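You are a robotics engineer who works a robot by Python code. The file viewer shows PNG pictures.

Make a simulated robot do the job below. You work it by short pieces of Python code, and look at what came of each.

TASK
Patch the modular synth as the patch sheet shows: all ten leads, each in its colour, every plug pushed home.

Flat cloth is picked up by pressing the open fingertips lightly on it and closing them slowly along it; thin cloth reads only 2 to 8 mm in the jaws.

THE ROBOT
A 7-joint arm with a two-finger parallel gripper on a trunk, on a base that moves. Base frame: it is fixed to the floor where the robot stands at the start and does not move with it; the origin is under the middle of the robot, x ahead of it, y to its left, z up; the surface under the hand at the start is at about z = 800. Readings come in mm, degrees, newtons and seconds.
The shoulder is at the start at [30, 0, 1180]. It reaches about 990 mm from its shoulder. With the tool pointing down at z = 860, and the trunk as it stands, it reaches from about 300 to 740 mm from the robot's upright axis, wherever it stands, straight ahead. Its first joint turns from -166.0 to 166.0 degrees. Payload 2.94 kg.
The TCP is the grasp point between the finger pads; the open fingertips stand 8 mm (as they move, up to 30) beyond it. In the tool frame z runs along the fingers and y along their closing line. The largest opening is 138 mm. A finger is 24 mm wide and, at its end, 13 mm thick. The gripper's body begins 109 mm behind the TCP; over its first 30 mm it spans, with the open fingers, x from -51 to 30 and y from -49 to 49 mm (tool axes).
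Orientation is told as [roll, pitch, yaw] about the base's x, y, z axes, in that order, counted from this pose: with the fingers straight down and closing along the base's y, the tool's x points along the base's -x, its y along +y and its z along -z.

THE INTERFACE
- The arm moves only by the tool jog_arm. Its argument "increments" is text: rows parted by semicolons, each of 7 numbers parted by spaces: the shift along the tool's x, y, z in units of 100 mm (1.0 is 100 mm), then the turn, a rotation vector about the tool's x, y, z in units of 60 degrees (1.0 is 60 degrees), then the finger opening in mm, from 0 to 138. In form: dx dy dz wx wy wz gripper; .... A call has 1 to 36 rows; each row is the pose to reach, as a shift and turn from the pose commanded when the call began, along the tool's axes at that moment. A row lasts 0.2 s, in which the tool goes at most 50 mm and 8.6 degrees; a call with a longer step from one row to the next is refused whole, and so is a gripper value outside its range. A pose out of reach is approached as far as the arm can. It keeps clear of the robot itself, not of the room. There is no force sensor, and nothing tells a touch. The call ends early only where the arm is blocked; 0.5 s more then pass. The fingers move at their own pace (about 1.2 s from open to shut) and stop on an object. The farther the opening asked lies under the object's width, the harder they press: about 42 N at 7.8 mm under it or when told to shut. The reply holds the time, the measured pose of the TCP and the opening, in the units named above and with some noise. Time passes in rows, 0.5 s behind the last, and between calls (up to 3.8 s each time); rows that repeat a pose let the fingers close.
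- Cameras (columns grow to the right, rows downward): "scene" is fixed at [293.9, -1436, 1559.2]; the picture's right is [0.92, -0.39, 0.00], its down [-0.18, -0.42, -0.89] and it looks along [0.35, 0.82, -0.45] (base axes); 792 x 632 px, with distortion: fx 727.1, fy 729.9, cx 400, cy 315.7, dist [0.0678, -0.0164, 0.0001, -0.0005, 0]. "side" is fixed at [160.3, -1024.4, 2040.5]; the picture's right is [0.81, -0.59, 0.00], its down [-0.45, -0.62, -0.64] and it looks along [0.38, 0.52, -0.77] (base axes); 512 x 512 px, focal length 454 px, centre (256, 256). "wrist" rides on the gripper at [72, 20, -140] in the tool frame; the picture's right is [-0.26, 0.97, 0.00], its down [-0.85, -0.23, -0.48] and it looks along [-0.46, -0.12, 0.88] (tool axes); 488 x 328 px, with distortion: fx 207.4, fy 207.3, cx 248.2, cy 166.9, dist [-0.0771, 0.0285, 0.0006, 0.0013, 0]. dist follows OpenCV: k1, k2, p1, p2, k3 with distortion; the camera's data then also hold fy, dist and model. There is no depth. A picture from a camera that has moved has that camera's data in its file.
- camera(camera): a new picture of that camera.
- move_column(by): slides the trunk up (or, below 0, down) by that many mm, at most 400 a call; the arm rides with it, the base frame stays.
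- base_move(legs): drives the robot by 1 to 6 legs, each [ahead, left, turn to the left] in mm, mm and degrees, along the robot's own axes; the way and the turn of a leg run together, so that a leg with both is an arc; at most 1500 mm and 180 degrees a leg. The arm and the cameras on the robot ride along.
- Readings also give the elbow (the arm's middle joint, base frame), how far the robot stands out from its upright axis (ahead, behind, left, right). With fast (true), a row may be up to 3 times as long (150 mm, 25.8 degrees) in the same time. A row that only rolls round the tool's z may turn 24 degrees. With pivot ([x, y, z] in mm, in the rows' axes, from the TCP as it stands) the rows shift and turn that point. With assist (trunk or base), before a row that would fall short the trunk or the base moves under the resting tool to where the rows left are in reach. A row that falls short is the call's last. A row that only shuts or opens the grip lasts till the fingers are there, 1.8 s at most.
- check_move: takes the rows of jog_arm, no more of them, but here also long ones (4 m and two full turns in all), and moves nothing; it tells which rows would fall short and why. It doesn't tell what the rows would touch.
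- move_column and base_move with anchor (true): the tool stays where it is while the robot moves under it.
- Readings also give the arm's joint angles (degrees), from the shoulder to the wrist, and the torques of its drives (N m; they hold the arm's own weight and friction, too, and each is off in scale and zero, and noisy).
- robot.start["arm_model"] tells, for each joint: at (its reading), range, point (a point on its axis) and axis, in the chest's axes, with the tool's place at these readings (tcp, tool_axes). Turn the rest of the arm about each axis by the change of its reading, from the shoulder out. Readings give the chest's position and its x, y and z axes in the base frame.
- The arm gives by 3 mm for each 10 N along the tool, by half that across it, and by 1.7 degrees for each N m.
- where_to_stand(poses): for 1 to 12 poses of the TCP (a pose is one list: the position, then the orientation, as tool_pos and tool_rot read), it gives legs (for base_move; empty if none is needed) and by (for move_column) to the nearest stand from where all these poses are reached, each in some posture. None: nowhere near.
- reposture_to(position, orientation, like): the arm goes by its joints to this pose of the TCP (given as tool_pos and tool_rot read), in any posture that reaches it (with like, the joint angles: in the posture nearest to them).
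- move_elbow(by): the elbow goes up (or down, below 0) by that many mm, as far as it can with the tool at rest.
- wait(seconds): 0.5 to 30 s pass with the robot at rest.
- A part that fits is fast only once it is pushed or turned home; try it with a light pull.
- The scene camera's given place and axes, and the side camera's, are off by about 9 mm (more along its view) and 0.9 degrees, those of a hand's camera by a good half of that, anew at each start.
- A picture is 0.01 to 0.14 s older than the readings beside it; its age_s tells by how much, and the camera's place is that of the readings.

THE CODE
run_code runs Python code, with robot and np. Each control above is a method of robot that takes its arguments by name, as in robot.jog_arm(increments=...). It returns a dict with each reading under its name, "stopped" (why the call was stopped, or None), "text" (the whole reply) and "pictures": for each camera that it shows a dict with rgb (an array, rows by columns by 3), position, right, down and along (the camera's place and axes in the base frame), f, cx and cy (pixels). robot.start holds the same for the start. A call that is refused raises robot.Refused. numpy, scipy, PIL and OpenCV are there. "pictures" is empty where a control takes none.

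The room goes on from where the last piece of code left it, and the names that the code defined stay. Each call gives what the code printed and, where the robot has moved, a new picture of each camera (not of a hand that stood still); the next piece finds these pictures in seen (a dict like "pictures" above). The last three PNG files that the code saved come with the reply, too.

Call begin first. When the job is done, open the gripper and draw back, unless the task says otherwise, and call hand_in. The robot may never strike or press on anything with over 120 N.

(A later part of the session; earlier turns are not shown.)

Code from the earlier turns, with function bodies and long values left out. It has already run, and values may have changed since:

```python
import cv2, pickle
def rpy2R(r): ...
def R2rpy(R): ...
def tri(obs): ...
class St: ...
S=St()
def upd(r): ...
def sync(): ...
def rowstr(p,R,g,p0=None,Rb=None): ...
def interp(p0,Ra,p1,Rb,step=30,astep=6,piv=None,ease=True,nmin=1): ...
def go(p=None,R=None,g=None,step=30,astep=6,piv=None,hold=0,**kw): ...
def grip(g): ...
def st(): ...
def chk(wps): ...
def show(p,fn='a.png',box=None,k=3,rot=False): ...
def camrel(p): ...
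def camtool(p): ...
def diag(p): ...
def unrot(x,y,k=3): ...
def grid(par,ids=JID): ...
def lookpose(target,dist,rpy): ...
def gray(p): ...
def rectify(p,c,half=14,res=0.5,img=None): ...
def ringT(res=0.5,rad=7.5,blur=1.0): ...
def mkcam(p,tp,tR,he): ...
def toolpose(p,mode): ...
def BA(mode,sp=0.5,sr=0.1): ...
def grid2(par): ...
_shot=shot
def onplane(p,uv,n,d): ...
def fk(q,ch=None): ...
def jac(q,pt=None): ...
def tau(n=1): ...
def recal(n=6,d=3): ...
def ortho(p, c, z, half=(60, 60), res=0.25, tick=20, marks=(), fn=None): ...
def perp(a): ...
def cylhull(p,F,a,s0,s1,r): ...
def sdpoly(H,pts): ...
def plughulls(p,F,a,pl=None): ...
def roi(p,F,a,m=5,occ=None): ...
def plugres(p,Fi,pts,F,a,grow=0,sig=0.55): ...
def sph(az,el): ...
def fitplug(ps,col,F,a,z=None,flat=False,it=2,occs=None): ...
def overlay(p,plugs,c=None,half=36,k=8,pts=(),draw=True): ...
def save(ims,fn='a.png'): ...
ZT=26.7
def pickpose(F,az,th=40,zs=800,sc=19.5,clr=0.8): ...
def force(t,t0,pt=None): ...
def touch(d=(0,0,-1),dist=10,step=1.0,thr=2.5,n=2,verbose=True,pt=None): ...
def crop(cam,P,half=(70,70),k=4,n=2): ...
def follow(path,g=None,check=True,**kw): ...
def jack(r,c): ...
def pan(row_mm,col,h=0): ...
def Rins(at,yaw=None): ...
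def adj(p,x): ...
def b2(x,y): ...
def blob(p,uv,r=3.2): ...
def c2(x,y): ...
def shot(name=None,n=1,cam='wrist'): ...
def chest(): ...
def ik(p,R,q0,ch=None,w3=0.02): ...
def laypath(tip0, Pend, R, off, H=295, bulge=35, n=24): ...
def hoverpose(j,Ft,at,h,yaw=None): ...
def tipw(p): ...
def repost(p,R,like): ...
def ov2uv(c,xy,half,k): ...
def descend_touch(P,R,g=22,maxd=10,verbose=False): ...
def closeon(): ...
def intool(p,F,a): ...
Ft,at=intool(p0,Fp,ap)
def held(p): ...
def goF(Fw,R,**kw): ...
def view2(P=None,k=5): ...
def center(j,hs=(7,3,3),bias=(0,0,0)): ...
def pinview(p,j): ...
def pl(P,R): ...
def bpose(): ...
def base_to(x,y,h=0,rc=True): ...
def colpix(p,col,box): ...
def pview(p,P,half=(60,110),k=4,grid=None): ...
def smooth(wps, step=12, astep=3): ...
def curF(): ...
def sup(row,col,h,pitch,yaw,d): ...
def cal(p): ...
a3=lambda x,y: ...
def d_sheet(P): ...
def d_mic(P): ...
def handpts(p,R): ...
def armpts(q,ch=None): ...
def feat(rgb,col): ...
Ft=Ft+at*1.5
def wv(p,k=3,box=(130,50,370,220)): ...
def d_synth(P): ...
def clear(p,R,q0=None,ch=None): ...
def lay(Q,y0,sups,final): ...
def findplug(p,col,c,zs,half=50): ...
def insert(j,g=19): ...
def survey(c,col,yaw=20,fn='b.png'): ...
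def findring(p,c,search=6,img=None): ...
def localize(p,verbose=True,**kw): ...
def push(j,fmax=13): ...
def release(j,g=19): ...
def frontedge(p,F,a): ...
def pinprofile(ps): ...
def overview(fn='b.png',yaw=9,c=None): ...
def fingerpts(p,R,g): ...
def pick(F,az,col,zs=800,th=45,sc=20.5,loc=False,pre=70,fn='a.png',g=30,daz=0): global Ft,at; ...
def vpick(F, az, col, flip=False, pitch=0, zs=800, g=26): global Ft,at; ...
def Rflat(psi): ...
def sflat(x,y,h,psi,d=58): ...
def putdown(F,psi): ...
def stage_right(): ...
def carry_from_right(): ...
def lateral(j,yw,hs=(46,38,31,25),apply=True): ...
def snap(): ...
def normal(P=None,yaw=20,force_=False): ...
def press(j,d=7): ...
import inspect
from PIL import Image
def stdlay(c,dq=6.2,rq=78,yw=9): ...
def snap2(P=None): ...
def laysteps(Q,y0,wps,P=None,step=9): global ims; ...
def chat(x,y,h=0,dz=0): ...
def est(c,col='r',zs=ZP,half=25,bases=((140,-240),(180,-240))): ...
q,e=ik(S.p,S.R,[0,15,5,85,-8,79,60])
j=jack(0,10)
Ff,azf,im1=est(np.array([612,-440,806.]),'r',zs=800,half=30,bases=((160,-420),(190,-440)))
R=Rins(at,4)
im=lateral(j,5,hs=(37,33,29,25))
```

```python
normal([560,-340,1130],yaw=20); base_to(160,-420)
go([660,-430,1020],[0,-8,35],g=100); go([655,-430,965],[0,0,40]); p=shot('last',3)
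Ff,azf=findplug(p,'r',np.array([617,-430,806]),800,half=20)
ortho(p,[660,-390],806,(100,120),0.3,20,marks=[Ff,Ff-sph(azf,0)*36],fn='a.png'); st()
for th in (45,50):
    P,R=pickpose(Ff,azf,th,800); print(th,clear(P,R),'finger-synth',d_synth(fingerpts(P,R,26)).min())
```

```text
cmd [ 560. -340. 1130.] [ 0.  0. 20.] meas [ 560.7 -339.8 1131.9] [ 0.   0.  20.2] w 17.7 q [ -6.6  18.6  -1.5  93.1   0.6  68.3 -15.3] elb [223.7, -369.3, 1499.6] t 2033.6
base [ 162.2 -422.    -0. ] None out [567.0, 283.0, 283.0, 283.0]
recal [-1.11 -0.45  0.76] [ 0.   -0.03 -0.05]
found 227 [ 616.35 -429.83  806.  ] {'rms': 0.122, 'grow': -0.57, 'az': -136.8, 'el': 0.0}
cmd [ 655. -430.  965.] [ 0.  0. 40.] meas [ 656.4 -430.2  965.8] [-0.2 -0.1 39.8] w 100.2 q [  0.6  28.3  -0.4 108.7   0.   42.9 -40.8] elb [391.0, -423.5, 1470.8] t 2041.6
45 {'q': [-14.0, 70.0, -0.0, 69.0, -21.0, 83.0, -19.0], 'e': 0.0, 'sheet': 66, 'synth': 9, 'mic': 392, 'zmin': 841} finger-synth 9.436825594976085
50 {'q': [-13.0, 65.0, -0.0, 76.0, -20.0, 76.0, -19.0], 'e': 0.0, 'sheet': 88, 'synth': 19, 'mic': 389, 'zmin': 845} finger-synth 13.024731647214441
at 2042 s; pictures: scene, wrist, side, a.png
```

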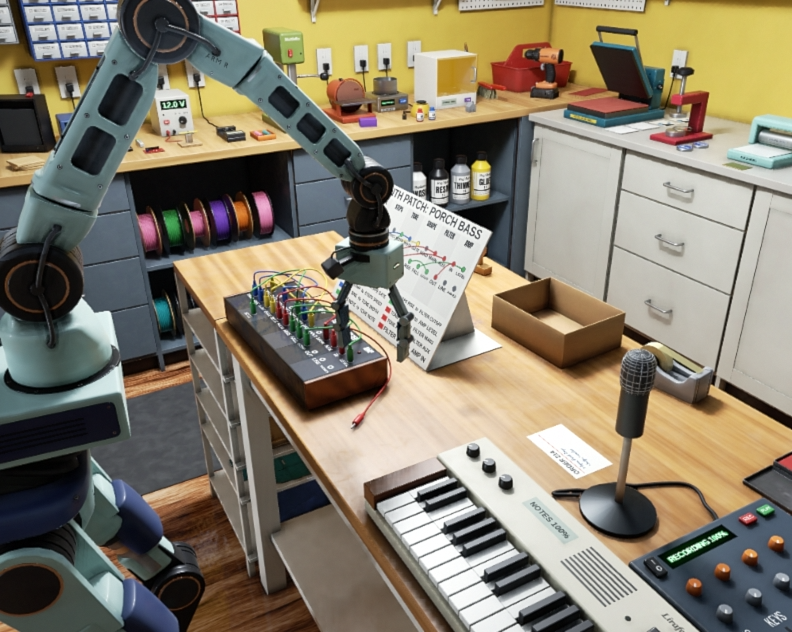

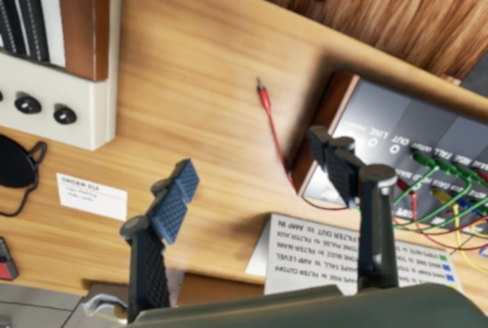

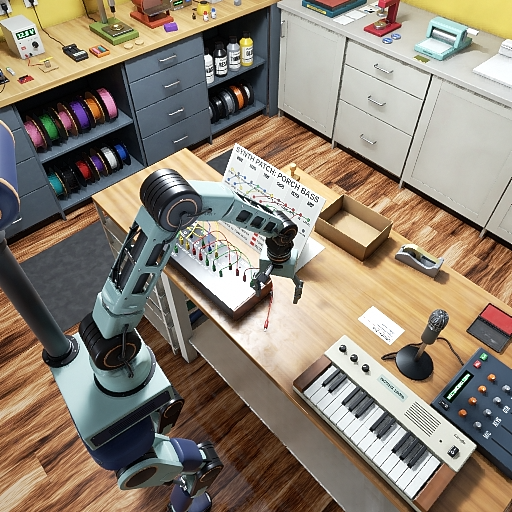

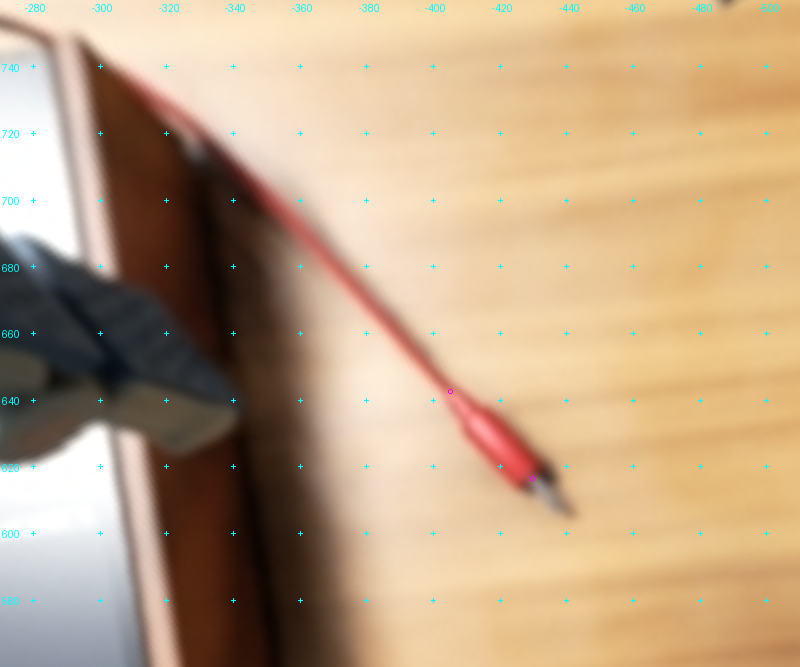

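```python
for th in (45,48):
    P,R=pickpose(np.array([632,-455,806.]),-172,th,800); print(th,clear(P,R),'finger-synth',d_synth(fingerpts(P,R,26)).min())
go(g=26)
vpick(Ff,azf,'r')
follow(smooth([([632,-455,822],Rflat(8))],step=6))
putdown((632,-455),8)
go([670,-450,930],[0,5,8],g=90); p=shot('last',3)
Ff,azf=findplug(p,'r',np.array([632,-455,806]),800,half=20)
ortho(p,[670,-420],806,(100,120),0.3,20,marks=[Ff,Ff-sph(azf,0)*36],fn='a.png'); st()
P,R=pickpose(Ff,azf,46,800); print(clear(P,R),'finger-synth',d_synth(fingerpts(P,R,26)).min(),chk([(P+[0,0,60],R),(P,R)]))
```

```text
45 {'q': [0.0, 79.0, -0.0, 47.0, -6.0, 98.0, -7.0], 'e': 0.0, 'sheet': 80, 'synth': 73, 'mic': 268, 'zmin': 841} finger-synth 73.63747250382127
48 {'q': [0.0, 76.0, -0.0, 54.0, -6.0, 92.0, -6.0], 'e': 0.0, 'sheet': 89, 'synth': 73, 'mic': 268, 'zmin': 843} finger-synth 74.2702187903812
hover fit [ 616.46 -429.89  806.  ] {'rms': 0.175, 'grow': -0.56, 'az': -137.2, 'el': 0.0}
touch True 2.9 z-P -0.1
width 11.8
[12.49  0.   23.19] [ 1.  0. -0.] 11.8
set down True 4.3571723829314 [ 632.  -455.   803.5]
found 248 [ 643.47 -461.25  806.  ] {'rms': 0.11, 'grow': -0.34, 'az': -120.3, 'el': 0.0}
cmd [ 670. -450.  930.] [0. 5. 8.] meas [ 669.2 -450.   929.3] [-0.1  4.9  8.1] w 89.5 q [ -5.7  37.1 -11.  101.2   7.6  47.3 -17. ] elb [433.4, -403.3, 1433.9] t 2070.9
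{'q': [-15.0, 66.0, -0.0, 77.0, -31.0, 74.0, -26.0], 'e': 0.0, 'sheet': 78, 'synth': 11, 'mic': 379, 'zmin': 842} finger-synth 28.927033703254253 every row is in reach
at 2071 s; pictures: scene, wrist, side, a.png
```

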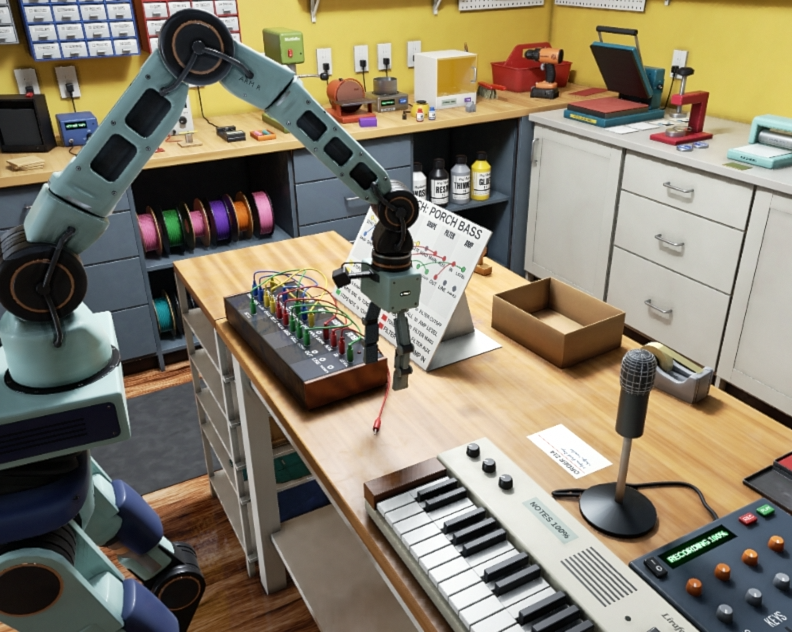

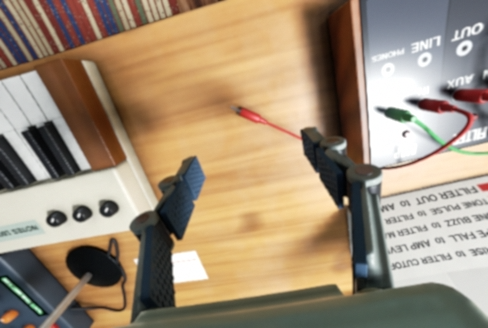

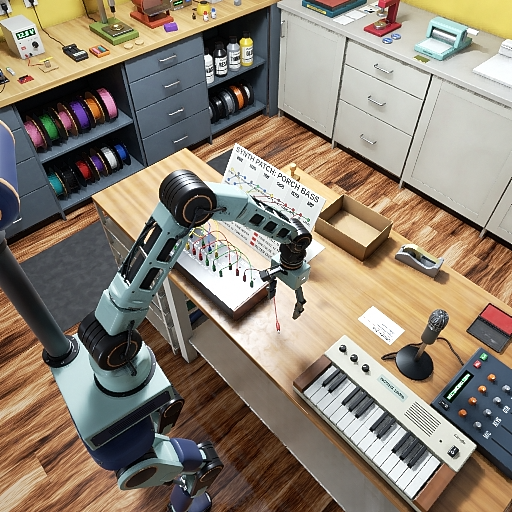

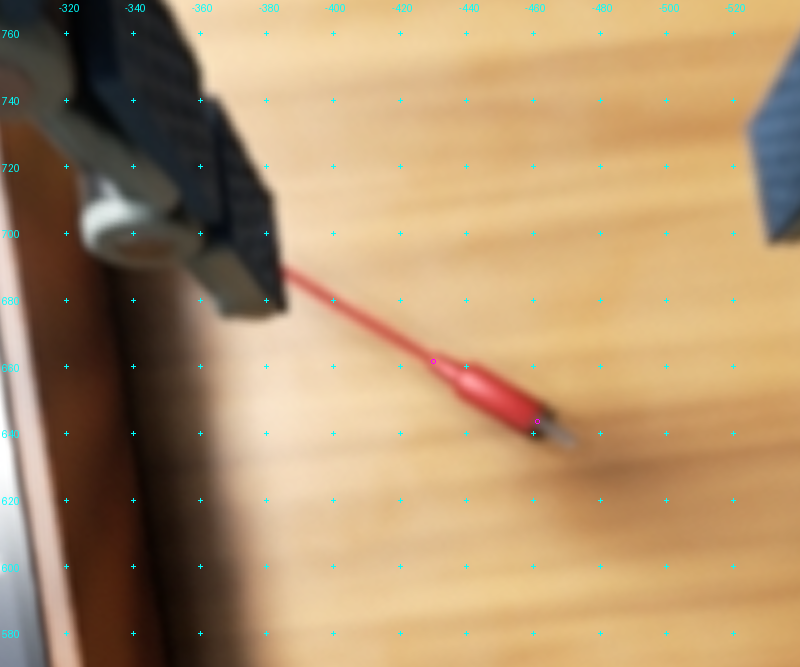

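```python
th=51; P,R=pickpose(Ff,azf,th,800,21.7); print(clear(P,R),'finger-synth',d_synth(fingerpts(P,R,24)).min())
for h in (10,25,36): print('LEVEL plug in tool frame',h,R.T@(jack(0,11)+[0,0,h]-P))
go(P+[0,0,90],rpy2R([0,20,azf+180]),g=24); go(P+[0,0,70],R); go(P+[0,0,22],step=12); st()
save(view2(pan(-20,12,30)),'a.png')
```

```text
{'q': [-14.0, 63.0, -0.0, 81.0, -29.0, 68.0, -27.0], 'e': 0.0, 'sheet': 91, 'synth': 21, 'mic': 373, 'zmin': 846} finger-synth 34.96988026156417
LEVEL plug in tool frame 10 [ -62.93   69.85 -100.12]
LEVEL plug in tool frame 25 [ -53.49   69.85 -111.78]
LEVEL plug in tool frame 36 [ -46.56   69.85 -120.33]
cmd [ 658.19 -436.06  851.1 ] [ 0.  39.  59.7] meas [ 657.7 -436.4  850. ] [ 0.1 39.1 59.6] w 24.1 q [-20.   60.6  -9.9  82.4 -20.2  67.1 -33.8] elb [503.2, -315.5, 1316.5] t 2075.6
at 2076 s; pictures: scene, wrist, side, a.png
```

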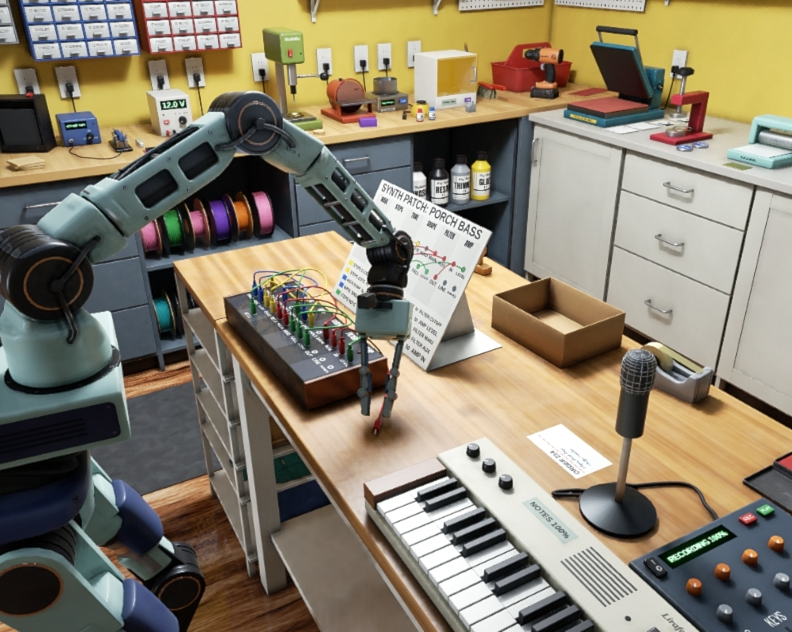

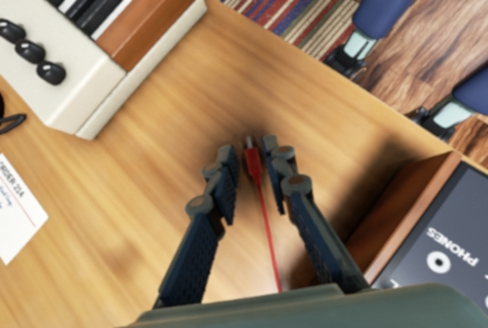

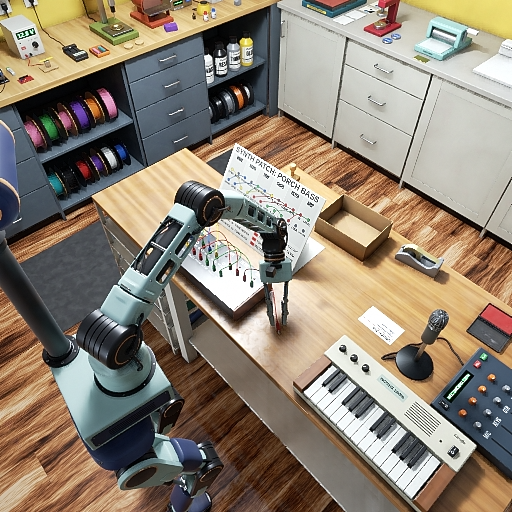

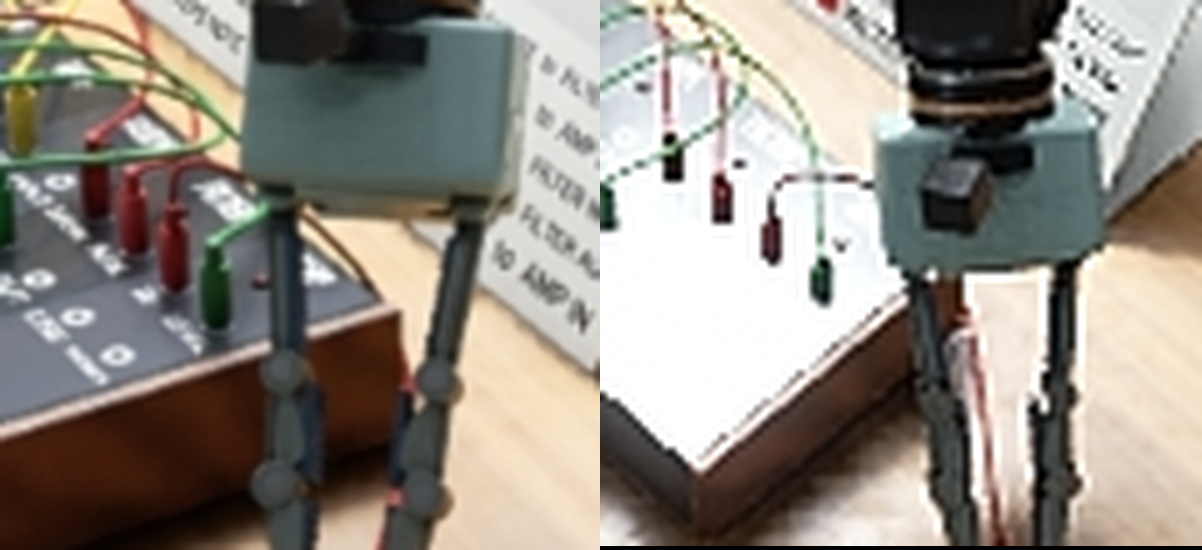

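```python
pick(Ff,azf,'r',th=51,sc=21.7,pre=22,g=24); st(); print(at,(Ft-np.array([12,0,ZT]))@at)
save(view2(pan(-20,12,30)),'b.png')
```

```text
hover fit [ 644.67 -460.34  806.  ] {'rms': 0.127, 'grow': 1.09, 'az': -120.9, 'el': 0.0}
touch True 4.9 z-P 0.5
pre fit [ 643.59 -459.69  806.  ] {'rms': 0.102, 'grow': 1.19, 'az': -121.4, 'el': 0.0} edge [0.9 0.2]
in tool [ 7.46  0.25 37.04] [0.78 0.   0.63] theta 51.0 raw [ 7.45  0.67 37.04] [0.78 0.01 0.63]
offset from corner 4.21
width 11.6
Ft [ 7.48  0.4  36.98] w 11.6
cmd [ 659.31 -435.57  860.06] [ 0.  39.  59.1] meas [ 659.9 -435.7  859.5] [ 0.2 38.8 59.2] w 11.6 q [-19.8  59.6  -9.8  82.3 -20.1  68.1 -33.9] elb [501.5, -318.0, 1321.6] t 2087.2
[0.78 0.   0.63] 2.9539256525240183
at 2087 s; pictures: scene, wrist, side, a.png, b.png
```

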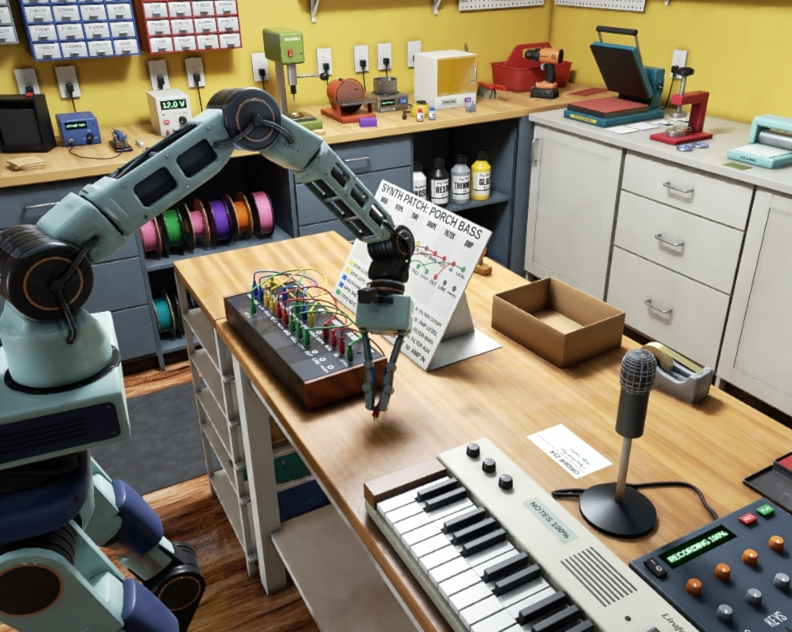

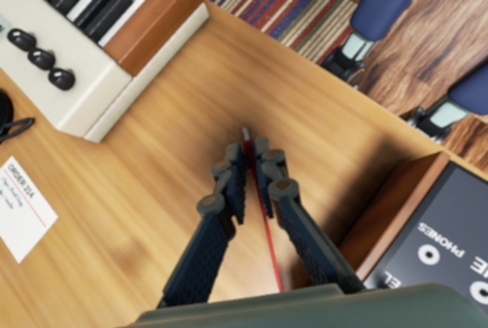

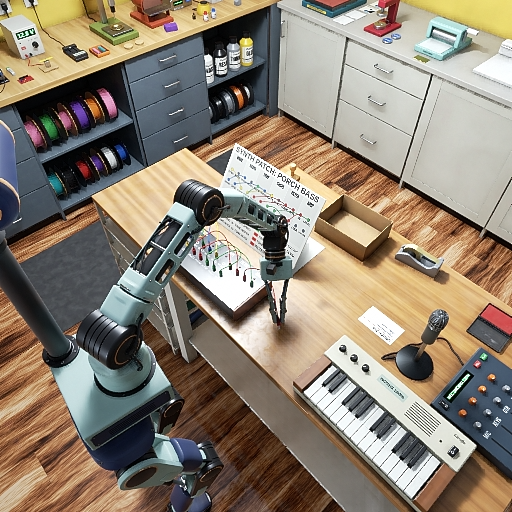

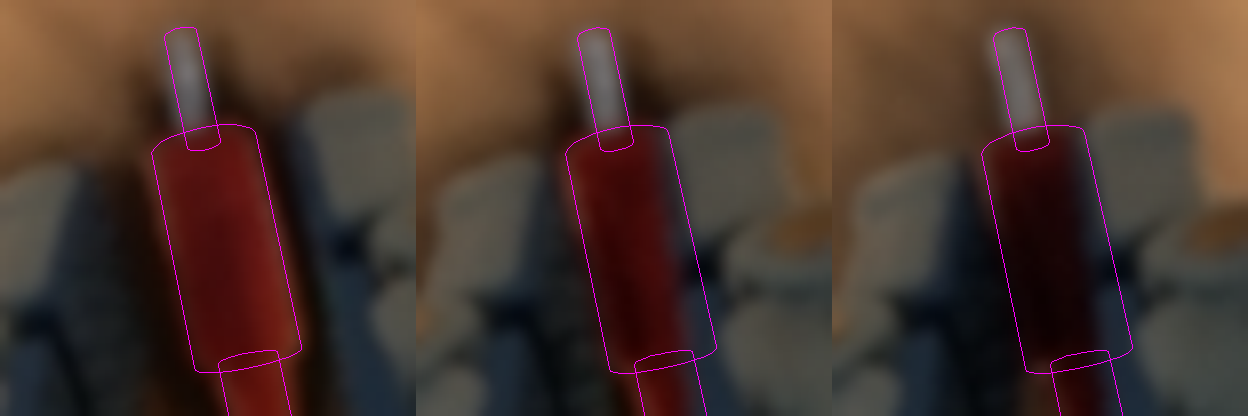

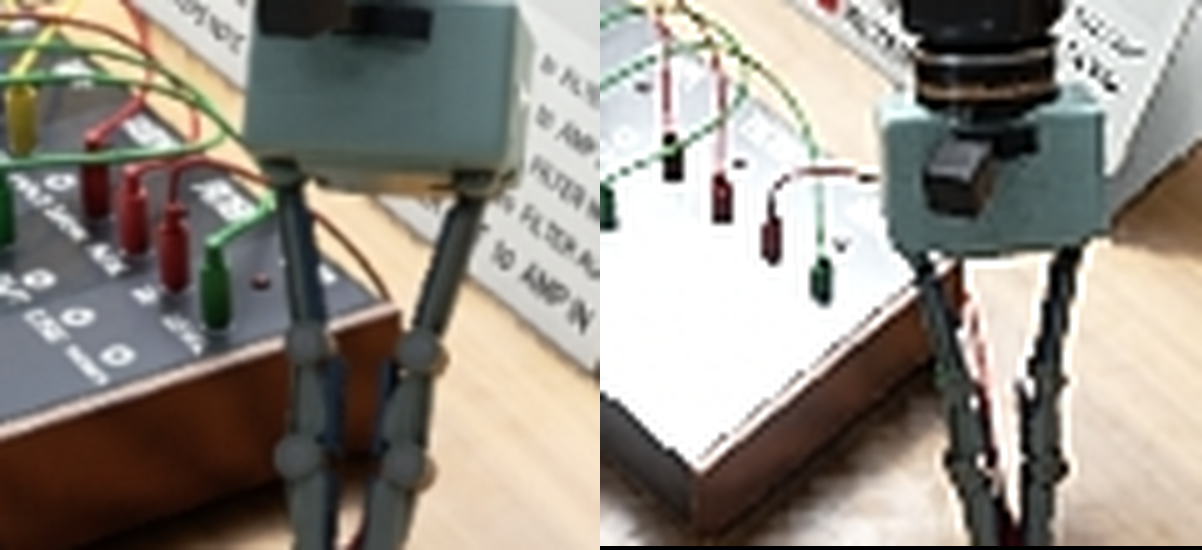

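```python
follow(smooth([([645,-440,900],[0,30,55]),([630,-380,955],[0,0,45])],step=9)); st()
b=bpose(); p0=S.p.copy(); R0=S.R.copy()
r=robot.base_move(legs=[[float(50-b[0]),float(-300-b[1]),0.0]],anchor=True); upd(r); sync(); print(bpose(),r['stopped'],S.p-p0); recal(); st()
j=jack(1,9); yw=32
R=Rins(at,yw); print(clear(j-R@Ft,R,[40,40,30,135,-40,-25,-10]))
save(view2(pan(0,11.5,50)),'b.png')
```

```text
cmd [ 635.57 -375.    991.98] [-0.  0. 45.] meas [ 635.7 -375.6  992.3] [ 0.3  0.2 44.7] w 11.6 q [ -7.   23.5  -1.4 111.1   1.   45.8 -39.8] elb [364.0, -401.5, 1484.0] t 2091.8
[  48.6 -297.1    0. ] None [-0.17 -0.    0.72]
recal [-0.63  0.79 -0.99] [  0.    -0.09 -22.5 ]
cmd [ 634.77 -374.21  991.71] [-0.15 -0.07 22.4 ] meas [ 634.2 -374.1  992. ] [-0.1  0.  44.9] w 11.6 q [  5.2  38.7  -3.9  85.    2.8  56.4 -54.7] elb [326.5, -321.0, 1429.6] t 2098.8
{'q': [12.0, 44.0, 0.0, 133.0, -46.0, -49.0, -42.0], 'e': 0.0, 'sheet': 256, 'synth': 36, 'mic': 539, 'zmin': 893}
at 2099 s; pictures: scene, wrist, side, b.png
```

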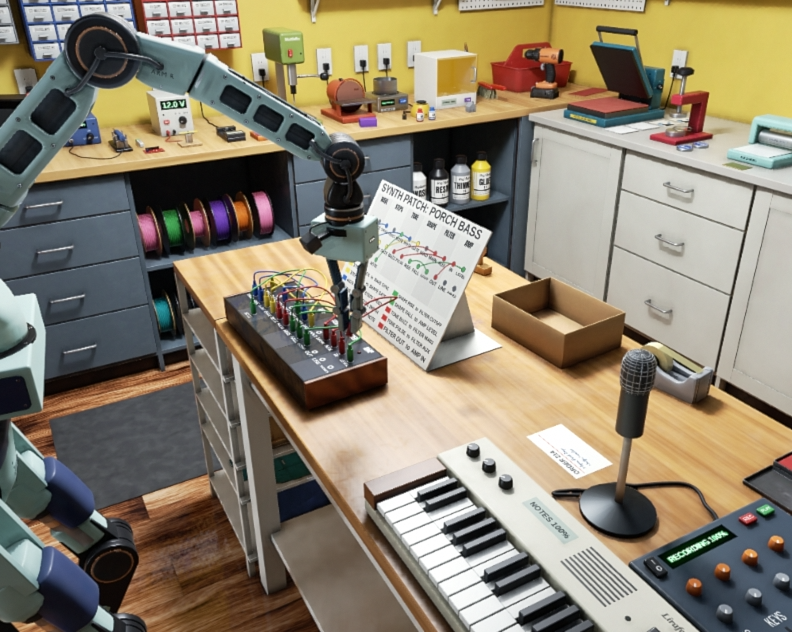

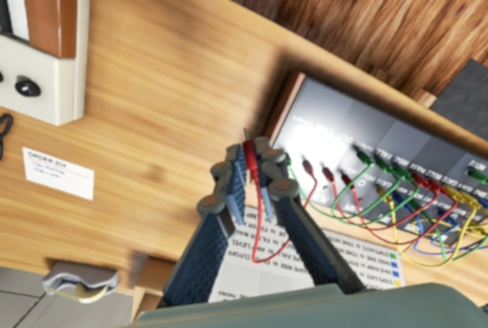

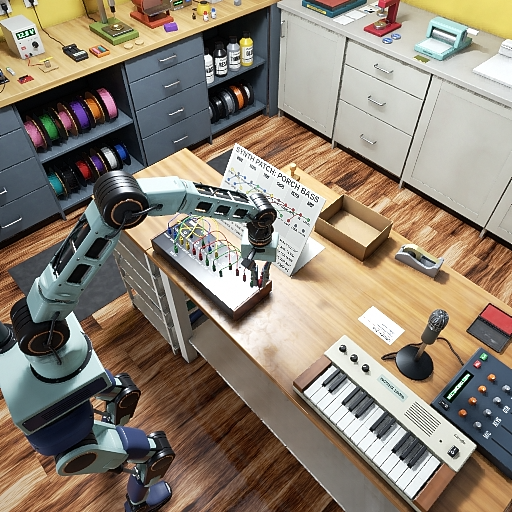

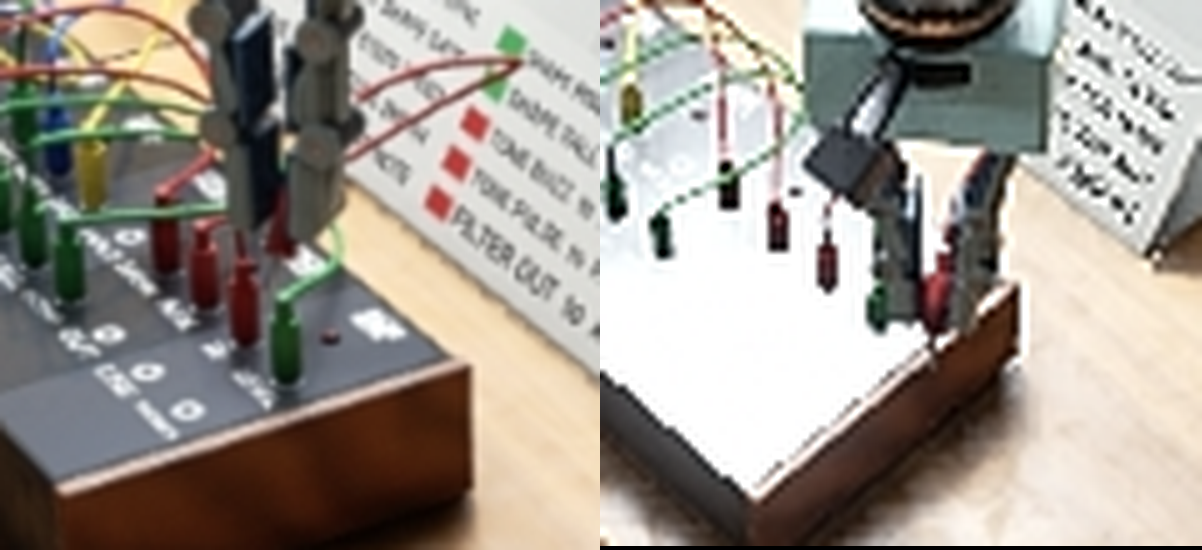

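```python
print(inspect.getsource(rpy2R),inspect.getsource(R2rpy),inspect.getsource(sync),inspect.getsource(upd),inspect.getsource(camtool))
print(R0.round(3))
R0=np.diag([-1.,1.,-1.])
upd(robot.wait(seconds=0.5)); sync(); st(); print(S.R.round(3))
c=_shot(); a_,b_=camtool(c); print(a_,R2rpy(b_))
pf,Rf,_,_=fk(S.q); print(pf,R2rpy(Rf))
```

```text
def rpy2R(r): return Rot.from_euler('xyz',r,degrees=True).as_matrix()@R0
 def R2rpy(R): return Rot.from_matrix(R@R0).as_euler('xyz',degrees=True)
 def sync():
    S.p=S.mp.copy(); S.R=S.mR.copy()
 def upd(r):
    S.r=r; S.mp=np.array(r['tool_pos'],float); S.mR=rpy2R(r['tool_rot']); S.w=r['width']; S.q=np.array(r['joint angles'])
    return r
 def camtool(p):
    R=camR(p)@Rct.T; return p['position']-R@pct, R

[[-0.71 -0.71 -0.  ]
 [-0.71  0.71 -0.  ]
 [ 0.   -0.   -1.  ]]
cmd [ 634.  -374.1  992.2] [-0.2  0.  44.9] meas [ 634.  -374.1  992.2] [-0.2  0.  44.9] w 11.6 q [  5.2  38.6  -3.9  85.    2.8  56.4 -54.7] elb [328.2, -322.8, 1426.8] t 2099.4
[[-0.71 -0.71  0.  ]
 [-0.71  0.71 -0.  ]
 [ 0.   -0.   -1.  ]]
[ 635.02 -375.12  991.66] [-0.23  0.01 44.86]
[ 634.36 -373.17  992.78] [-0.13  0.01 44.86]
at 2099 s; pictures: scene, wrist, side
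```

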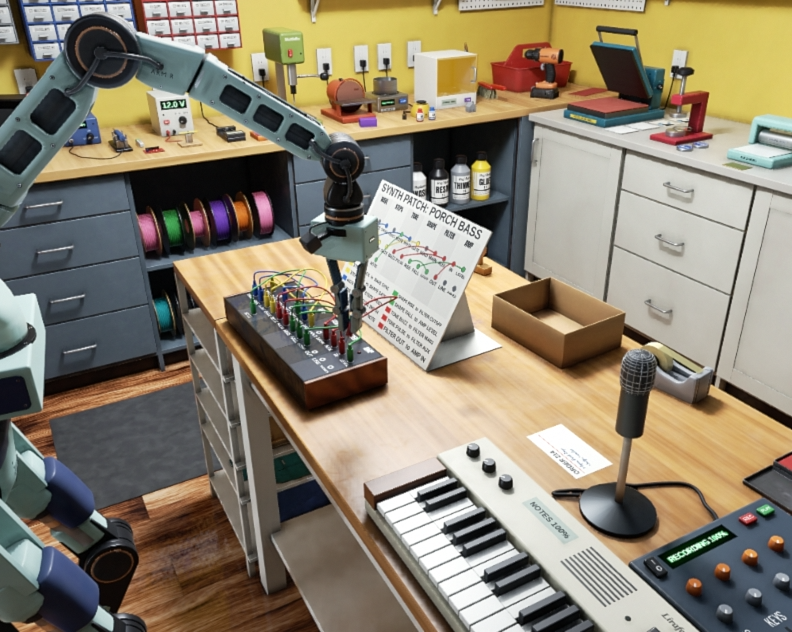

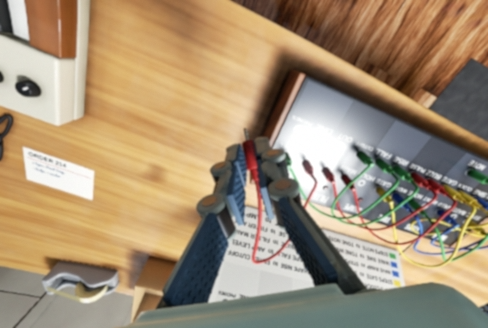

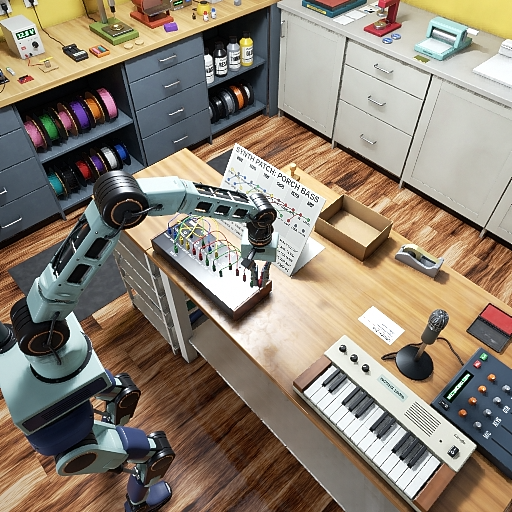

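```python
recal(); j=jack(1,9); yw=32
R=Rins(at,yw); print(R2rpy(R),clear(j-R@Ft,R,[40,40,30,135,-40,-25,-10]))
follow(smooth([(pan(70,11,90),[0,-22,40]),(pan(60,9.3,80),Rins(at,yw)),(j+[0,0,55],Rins(at,yw))],step=8))
im=lateral(j,yw); st()
save(view2(pan(10,10,50))+[im],'b.png'); print(chk([(j+[0,0,-8]-R@Ft,R)]))
```

```text
recal [ 0.68 -0.56 -0.2 ] [ 0.01  0.03 -0.  ]
[  0.   -51.01  32.  ] {'q': [31.0, 46.0, 19.0, 132.0, -43.0, -39.0, -10.0], 'e': 0.0, 'sheet': 254, 'synth': 37, 'mic': 537, 'zmin': 894}
pin lateral [(-0.35, 52), (0.02, 34), (0.64, 20)]
cmd [ 582.01 -256.72  911.39] [  0.   -51.01  32.  ] meas [ 582.4 -256.2  911.9] [  0.1 -51.1  31.8] w 11.6 q [  73.1   79.6   68.5  133.4   33.6  -28.8 -116.2] elb [211.1, -629.3, 1222.9] t 2111.8
every row is in reach
at 2112 s; pictures: scene, wrist, side, b.png
```

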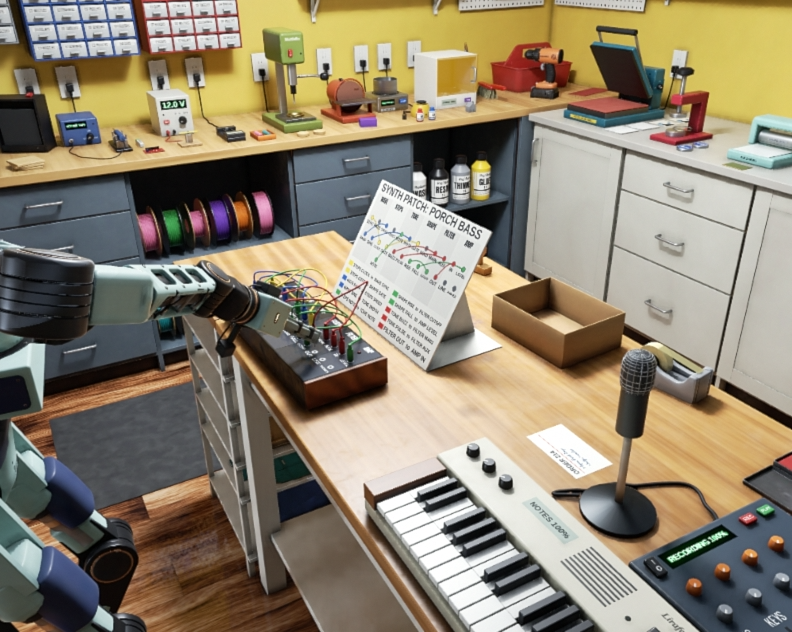

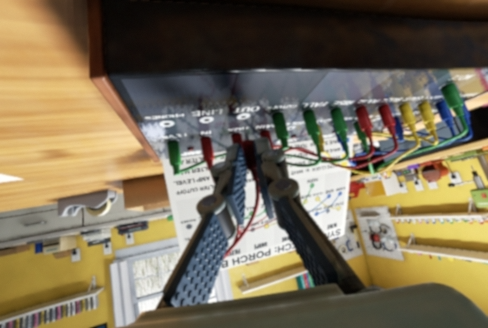

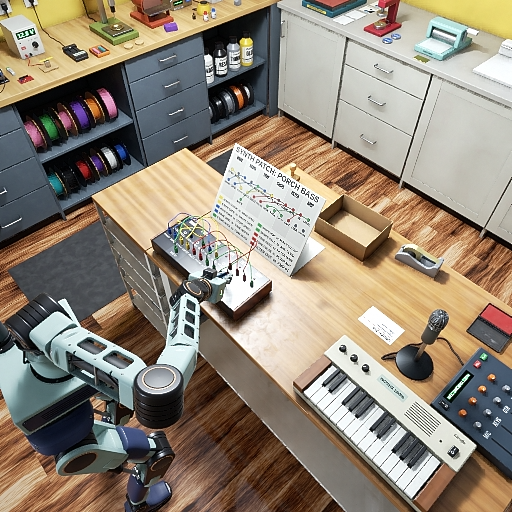

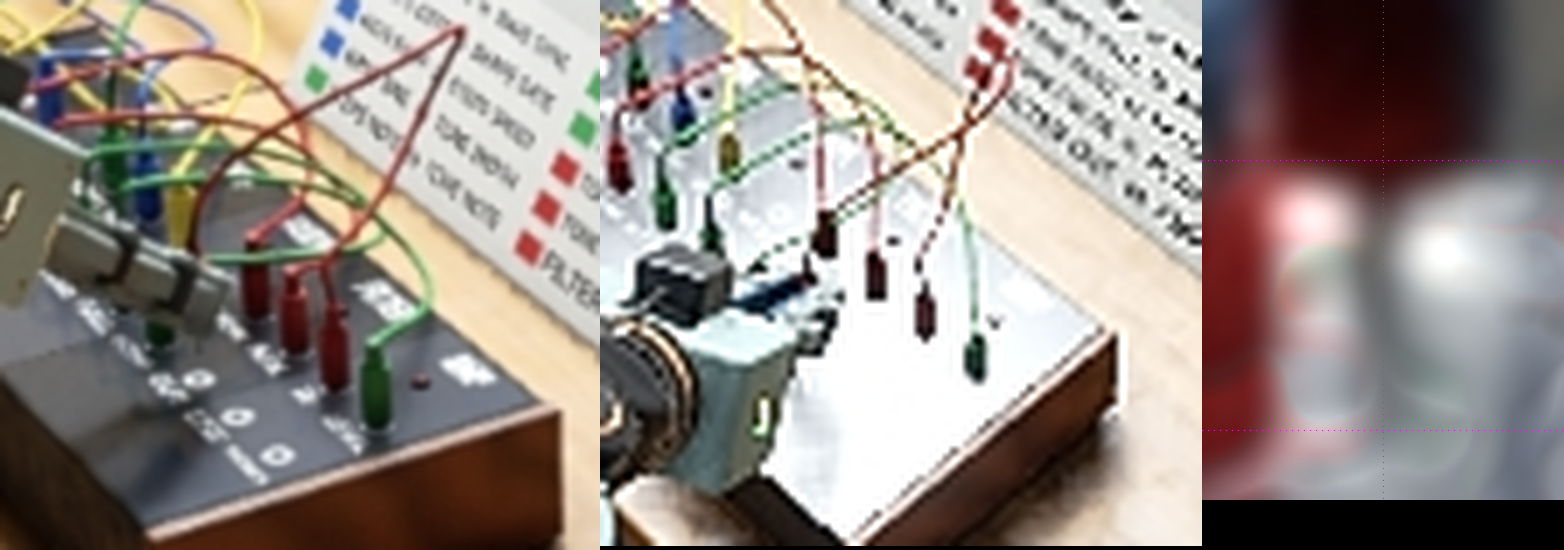

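```python
p=center(j); save(pinview(p,j),'a.png'); st()
```

```text
localize: too few rings 1
tip-j [-0.32  0.68  3.51] axis [ 0.  0. -1.]
cmd [ 580.77 -256.47  903.07] [  0.   -51.01  32.  ] meas [ 582.2 -256.4  903.5] [  0.2 -51.1  31.7] w 11.6 q [  73.2   80.8   68.1  133.3   33.   -29.3 -116.7] elb [209.2, -630.5, 1210.4] t 2113.9
at 2114 s; pictures: scene, wrist, side, a.png
```

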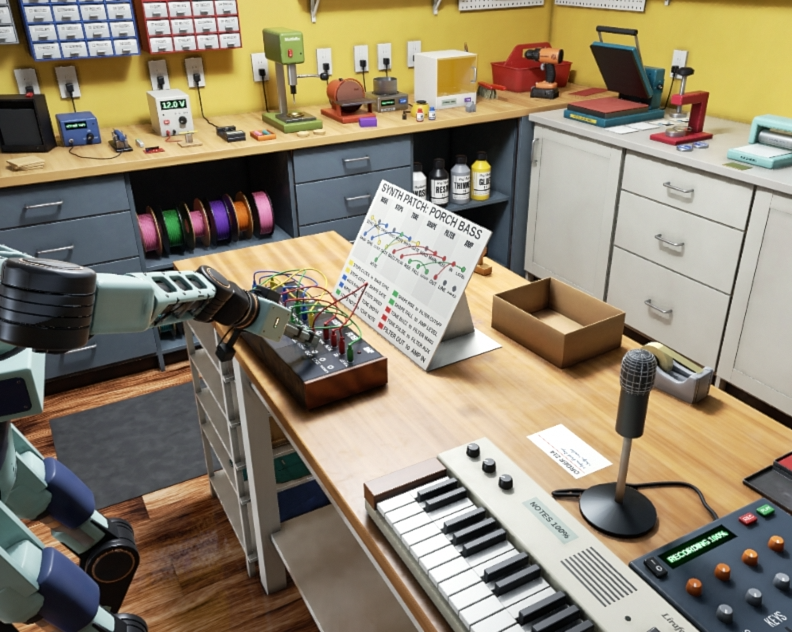

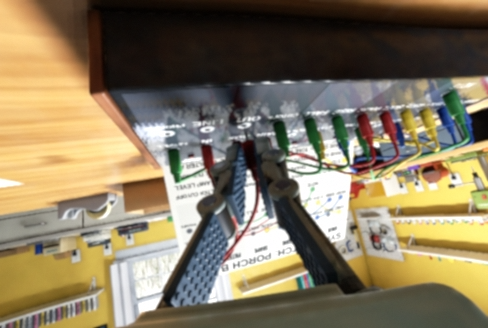

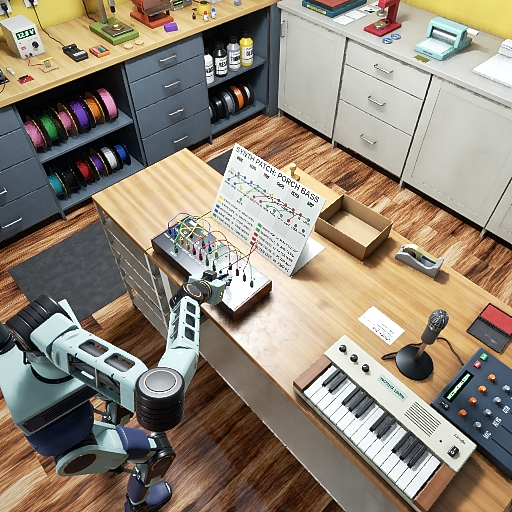

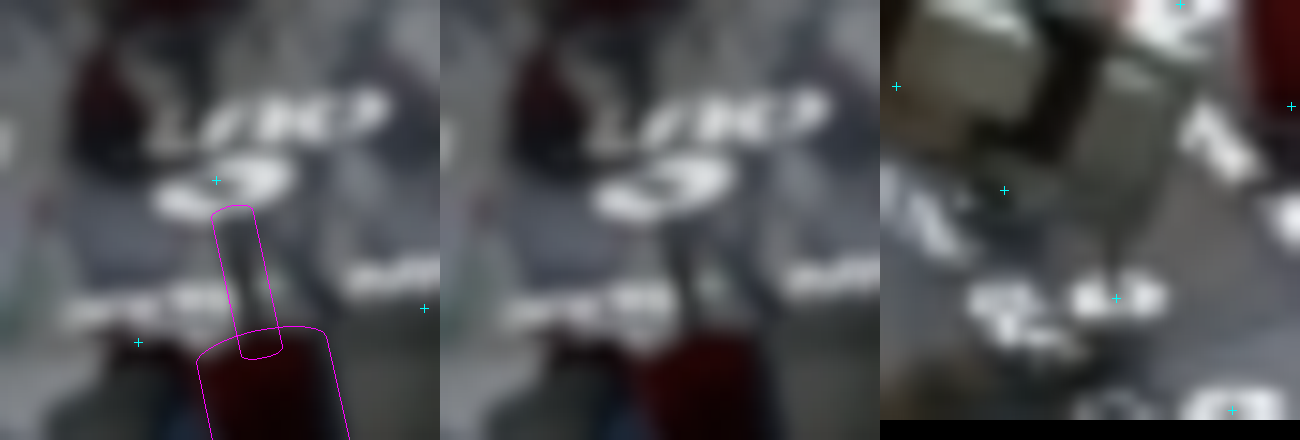

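```python
ok=push(j)
im=[]
if ok: im=release(j,g=19); st(); save(im,'a.png')
save(view2(pan(10,10,50)),'b.png')
```

```text
depth/force -0.7/0 0.3/0 1.2/0 2.9/2 5.2/2 5.8/2 7.0/4 8.2/5 10.0/7 10.8/8 12.0/6 13.8/6 12.9/7 12.9/12 13.1/14
home [ -0.3    0.27 -13.15] [ 3.26  0.96 14.01] w 11.6
cmd [ 559.48 -269.77  982.72] [  0. -28.  32.] meas [ 559.6 -270.9  983.3] [ -0.3 -28.   32. ] w 19.4 q [  61.9   40.2   67.8  126.9  116.8  -21.9 -162.5] elb [218.4, -493.4, 1437.0] t 2134.6
at 2135 s; pictures: scene, wrist, side, a.png, b.png
```

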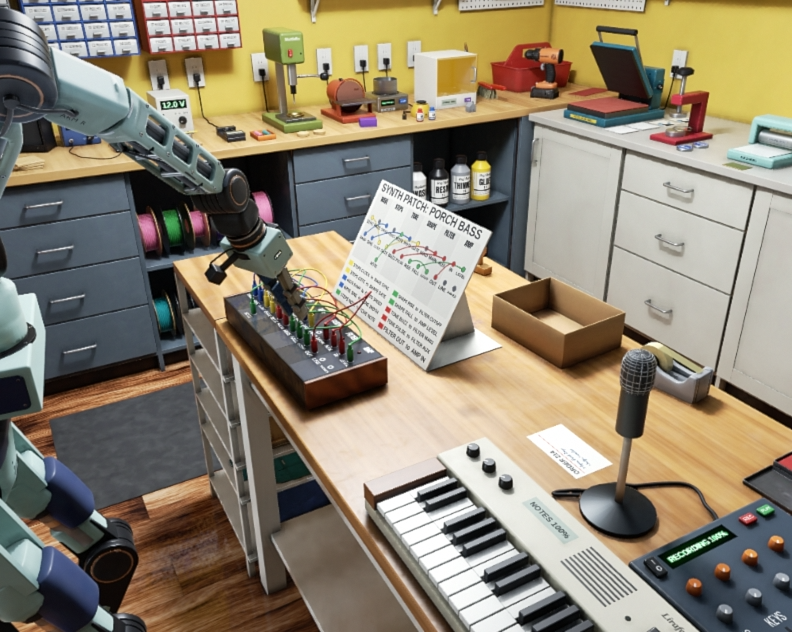

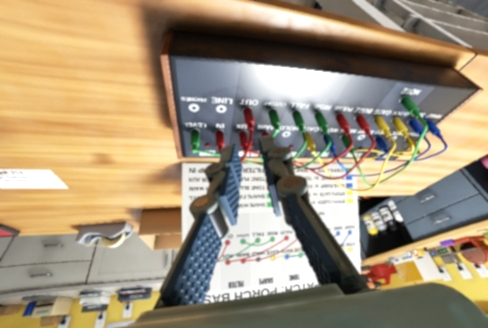

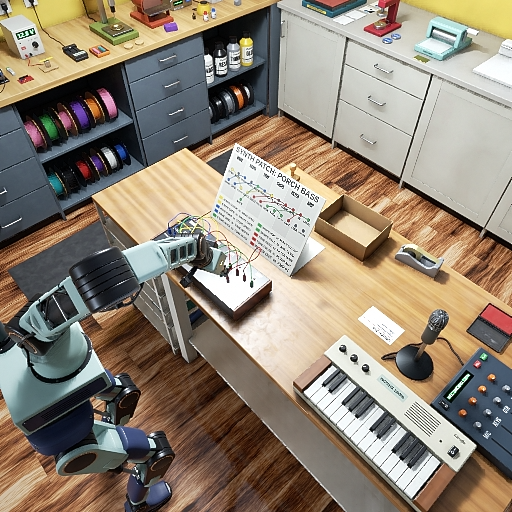

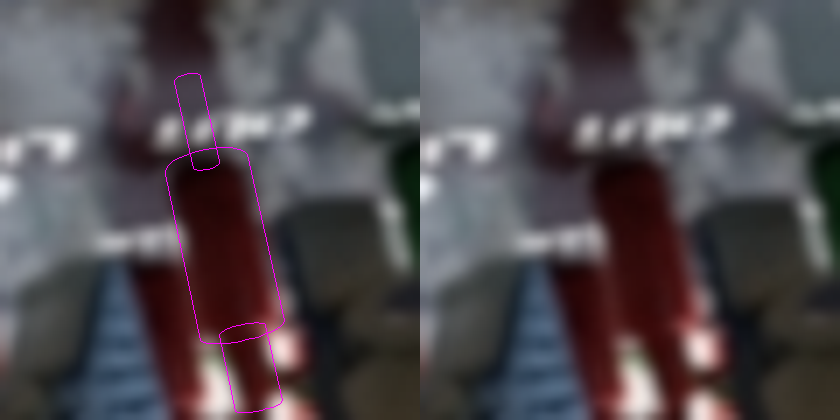

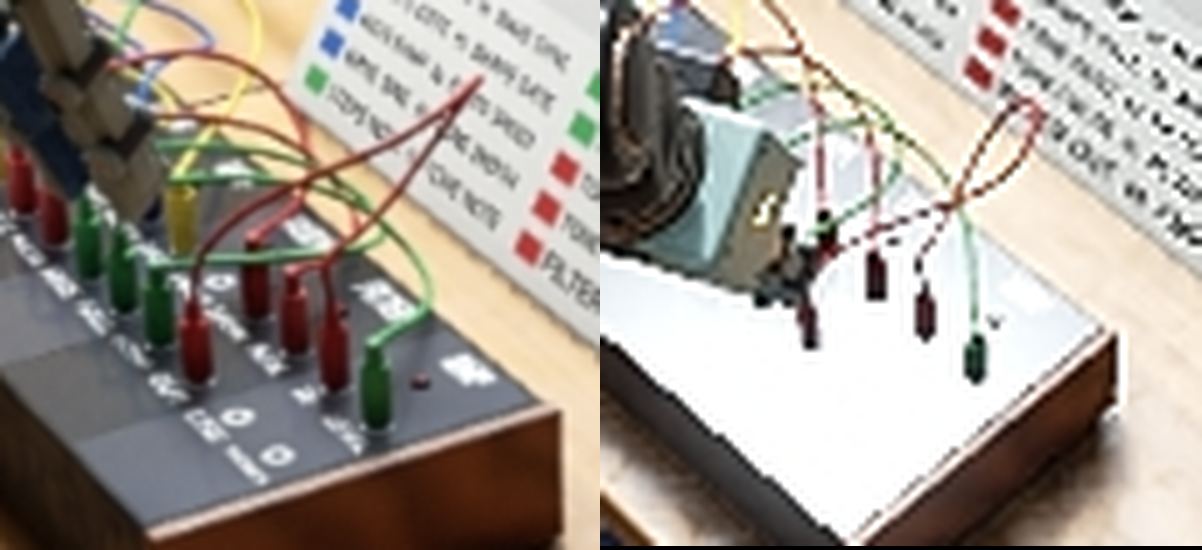

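```python
print(chk([(S.p+[-30,-15,70],S.R)]))
go(S.p+[-30,-15,70]); st()
P=np.array([500,-280,1110.]); q,e=ik(P,[0,-15,20],[0,20,0,100,0,60,0]); print(q,e)
go([505,-280,1110]); repost(P,[0,-15,20],q)
base_to(0,-130)
go([470,-150,1100],[0,-15,9],g=138)
VV={}
for c in (1.5,4.5,7.5,10):
    T=pan(100,c,115); go(T,[0,-22,9]); p=localize(shot(None,4),False); VV[c]=p
ims=[]
for c,p in VV.items():
    im=cv2.resize(p['rgb'][30:200,130:370][::-1,::-1],None,fx=4,fy=4,interpolation=cv2.INTER_CUBIC); ims.append(im)
Image.fromarray(np.vstack([np.hstack(ims[:2]),np.hstack(ims[2:])])).save('a.png'); st()
```

```text
every row is in reach
cmd [ 529.48 -284.77 1052.72] [  0. -28.  32.] meas [ 529.5 -285.6 1053.3] [ -0.2 -28.1  32. ] w 19.4 q [  80.2   48.7   93.3  128.9  117.7  -40.3 -164.4] elb [157.0, -557.7, 1407.8] t 2135.6
[  1.2    0.99   0.   120.82   7.69  44.41 -26.08] 2.0219198500947288e-11
cmd [ 500. -280. 1110.] [ -0. -15.  20.] meas [ 500.2 -281.4 1109.8] [ -0.1 -14.9  20.1] w 19.4 q [ 14.4   1.2  13.3 120.6   7.2  44.6 -25.6] elb [118.6, -300.3, 1528.4] t 2141.2
base [   0.4 -128.4    0.1] None out [478.0, 283.0, 283.0, 283.0]
recal [-0.66  1.22 -0.28] [ 0.02 -0.01 -0.05]
cmd [ 550.24 -286.32  972.31] [ -0. -22.   9.] meas [ 549.7 -285.9  972. ] [ -0. -22.   9.] w 138.0 q [ 45.5  31.4  28.6 111.   -7.9  22.  -25.2] elb [190.5, -271.2, 1462.4] t 2152.9
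at 2153 s; pictures: scene, wrist, side, a.png
```

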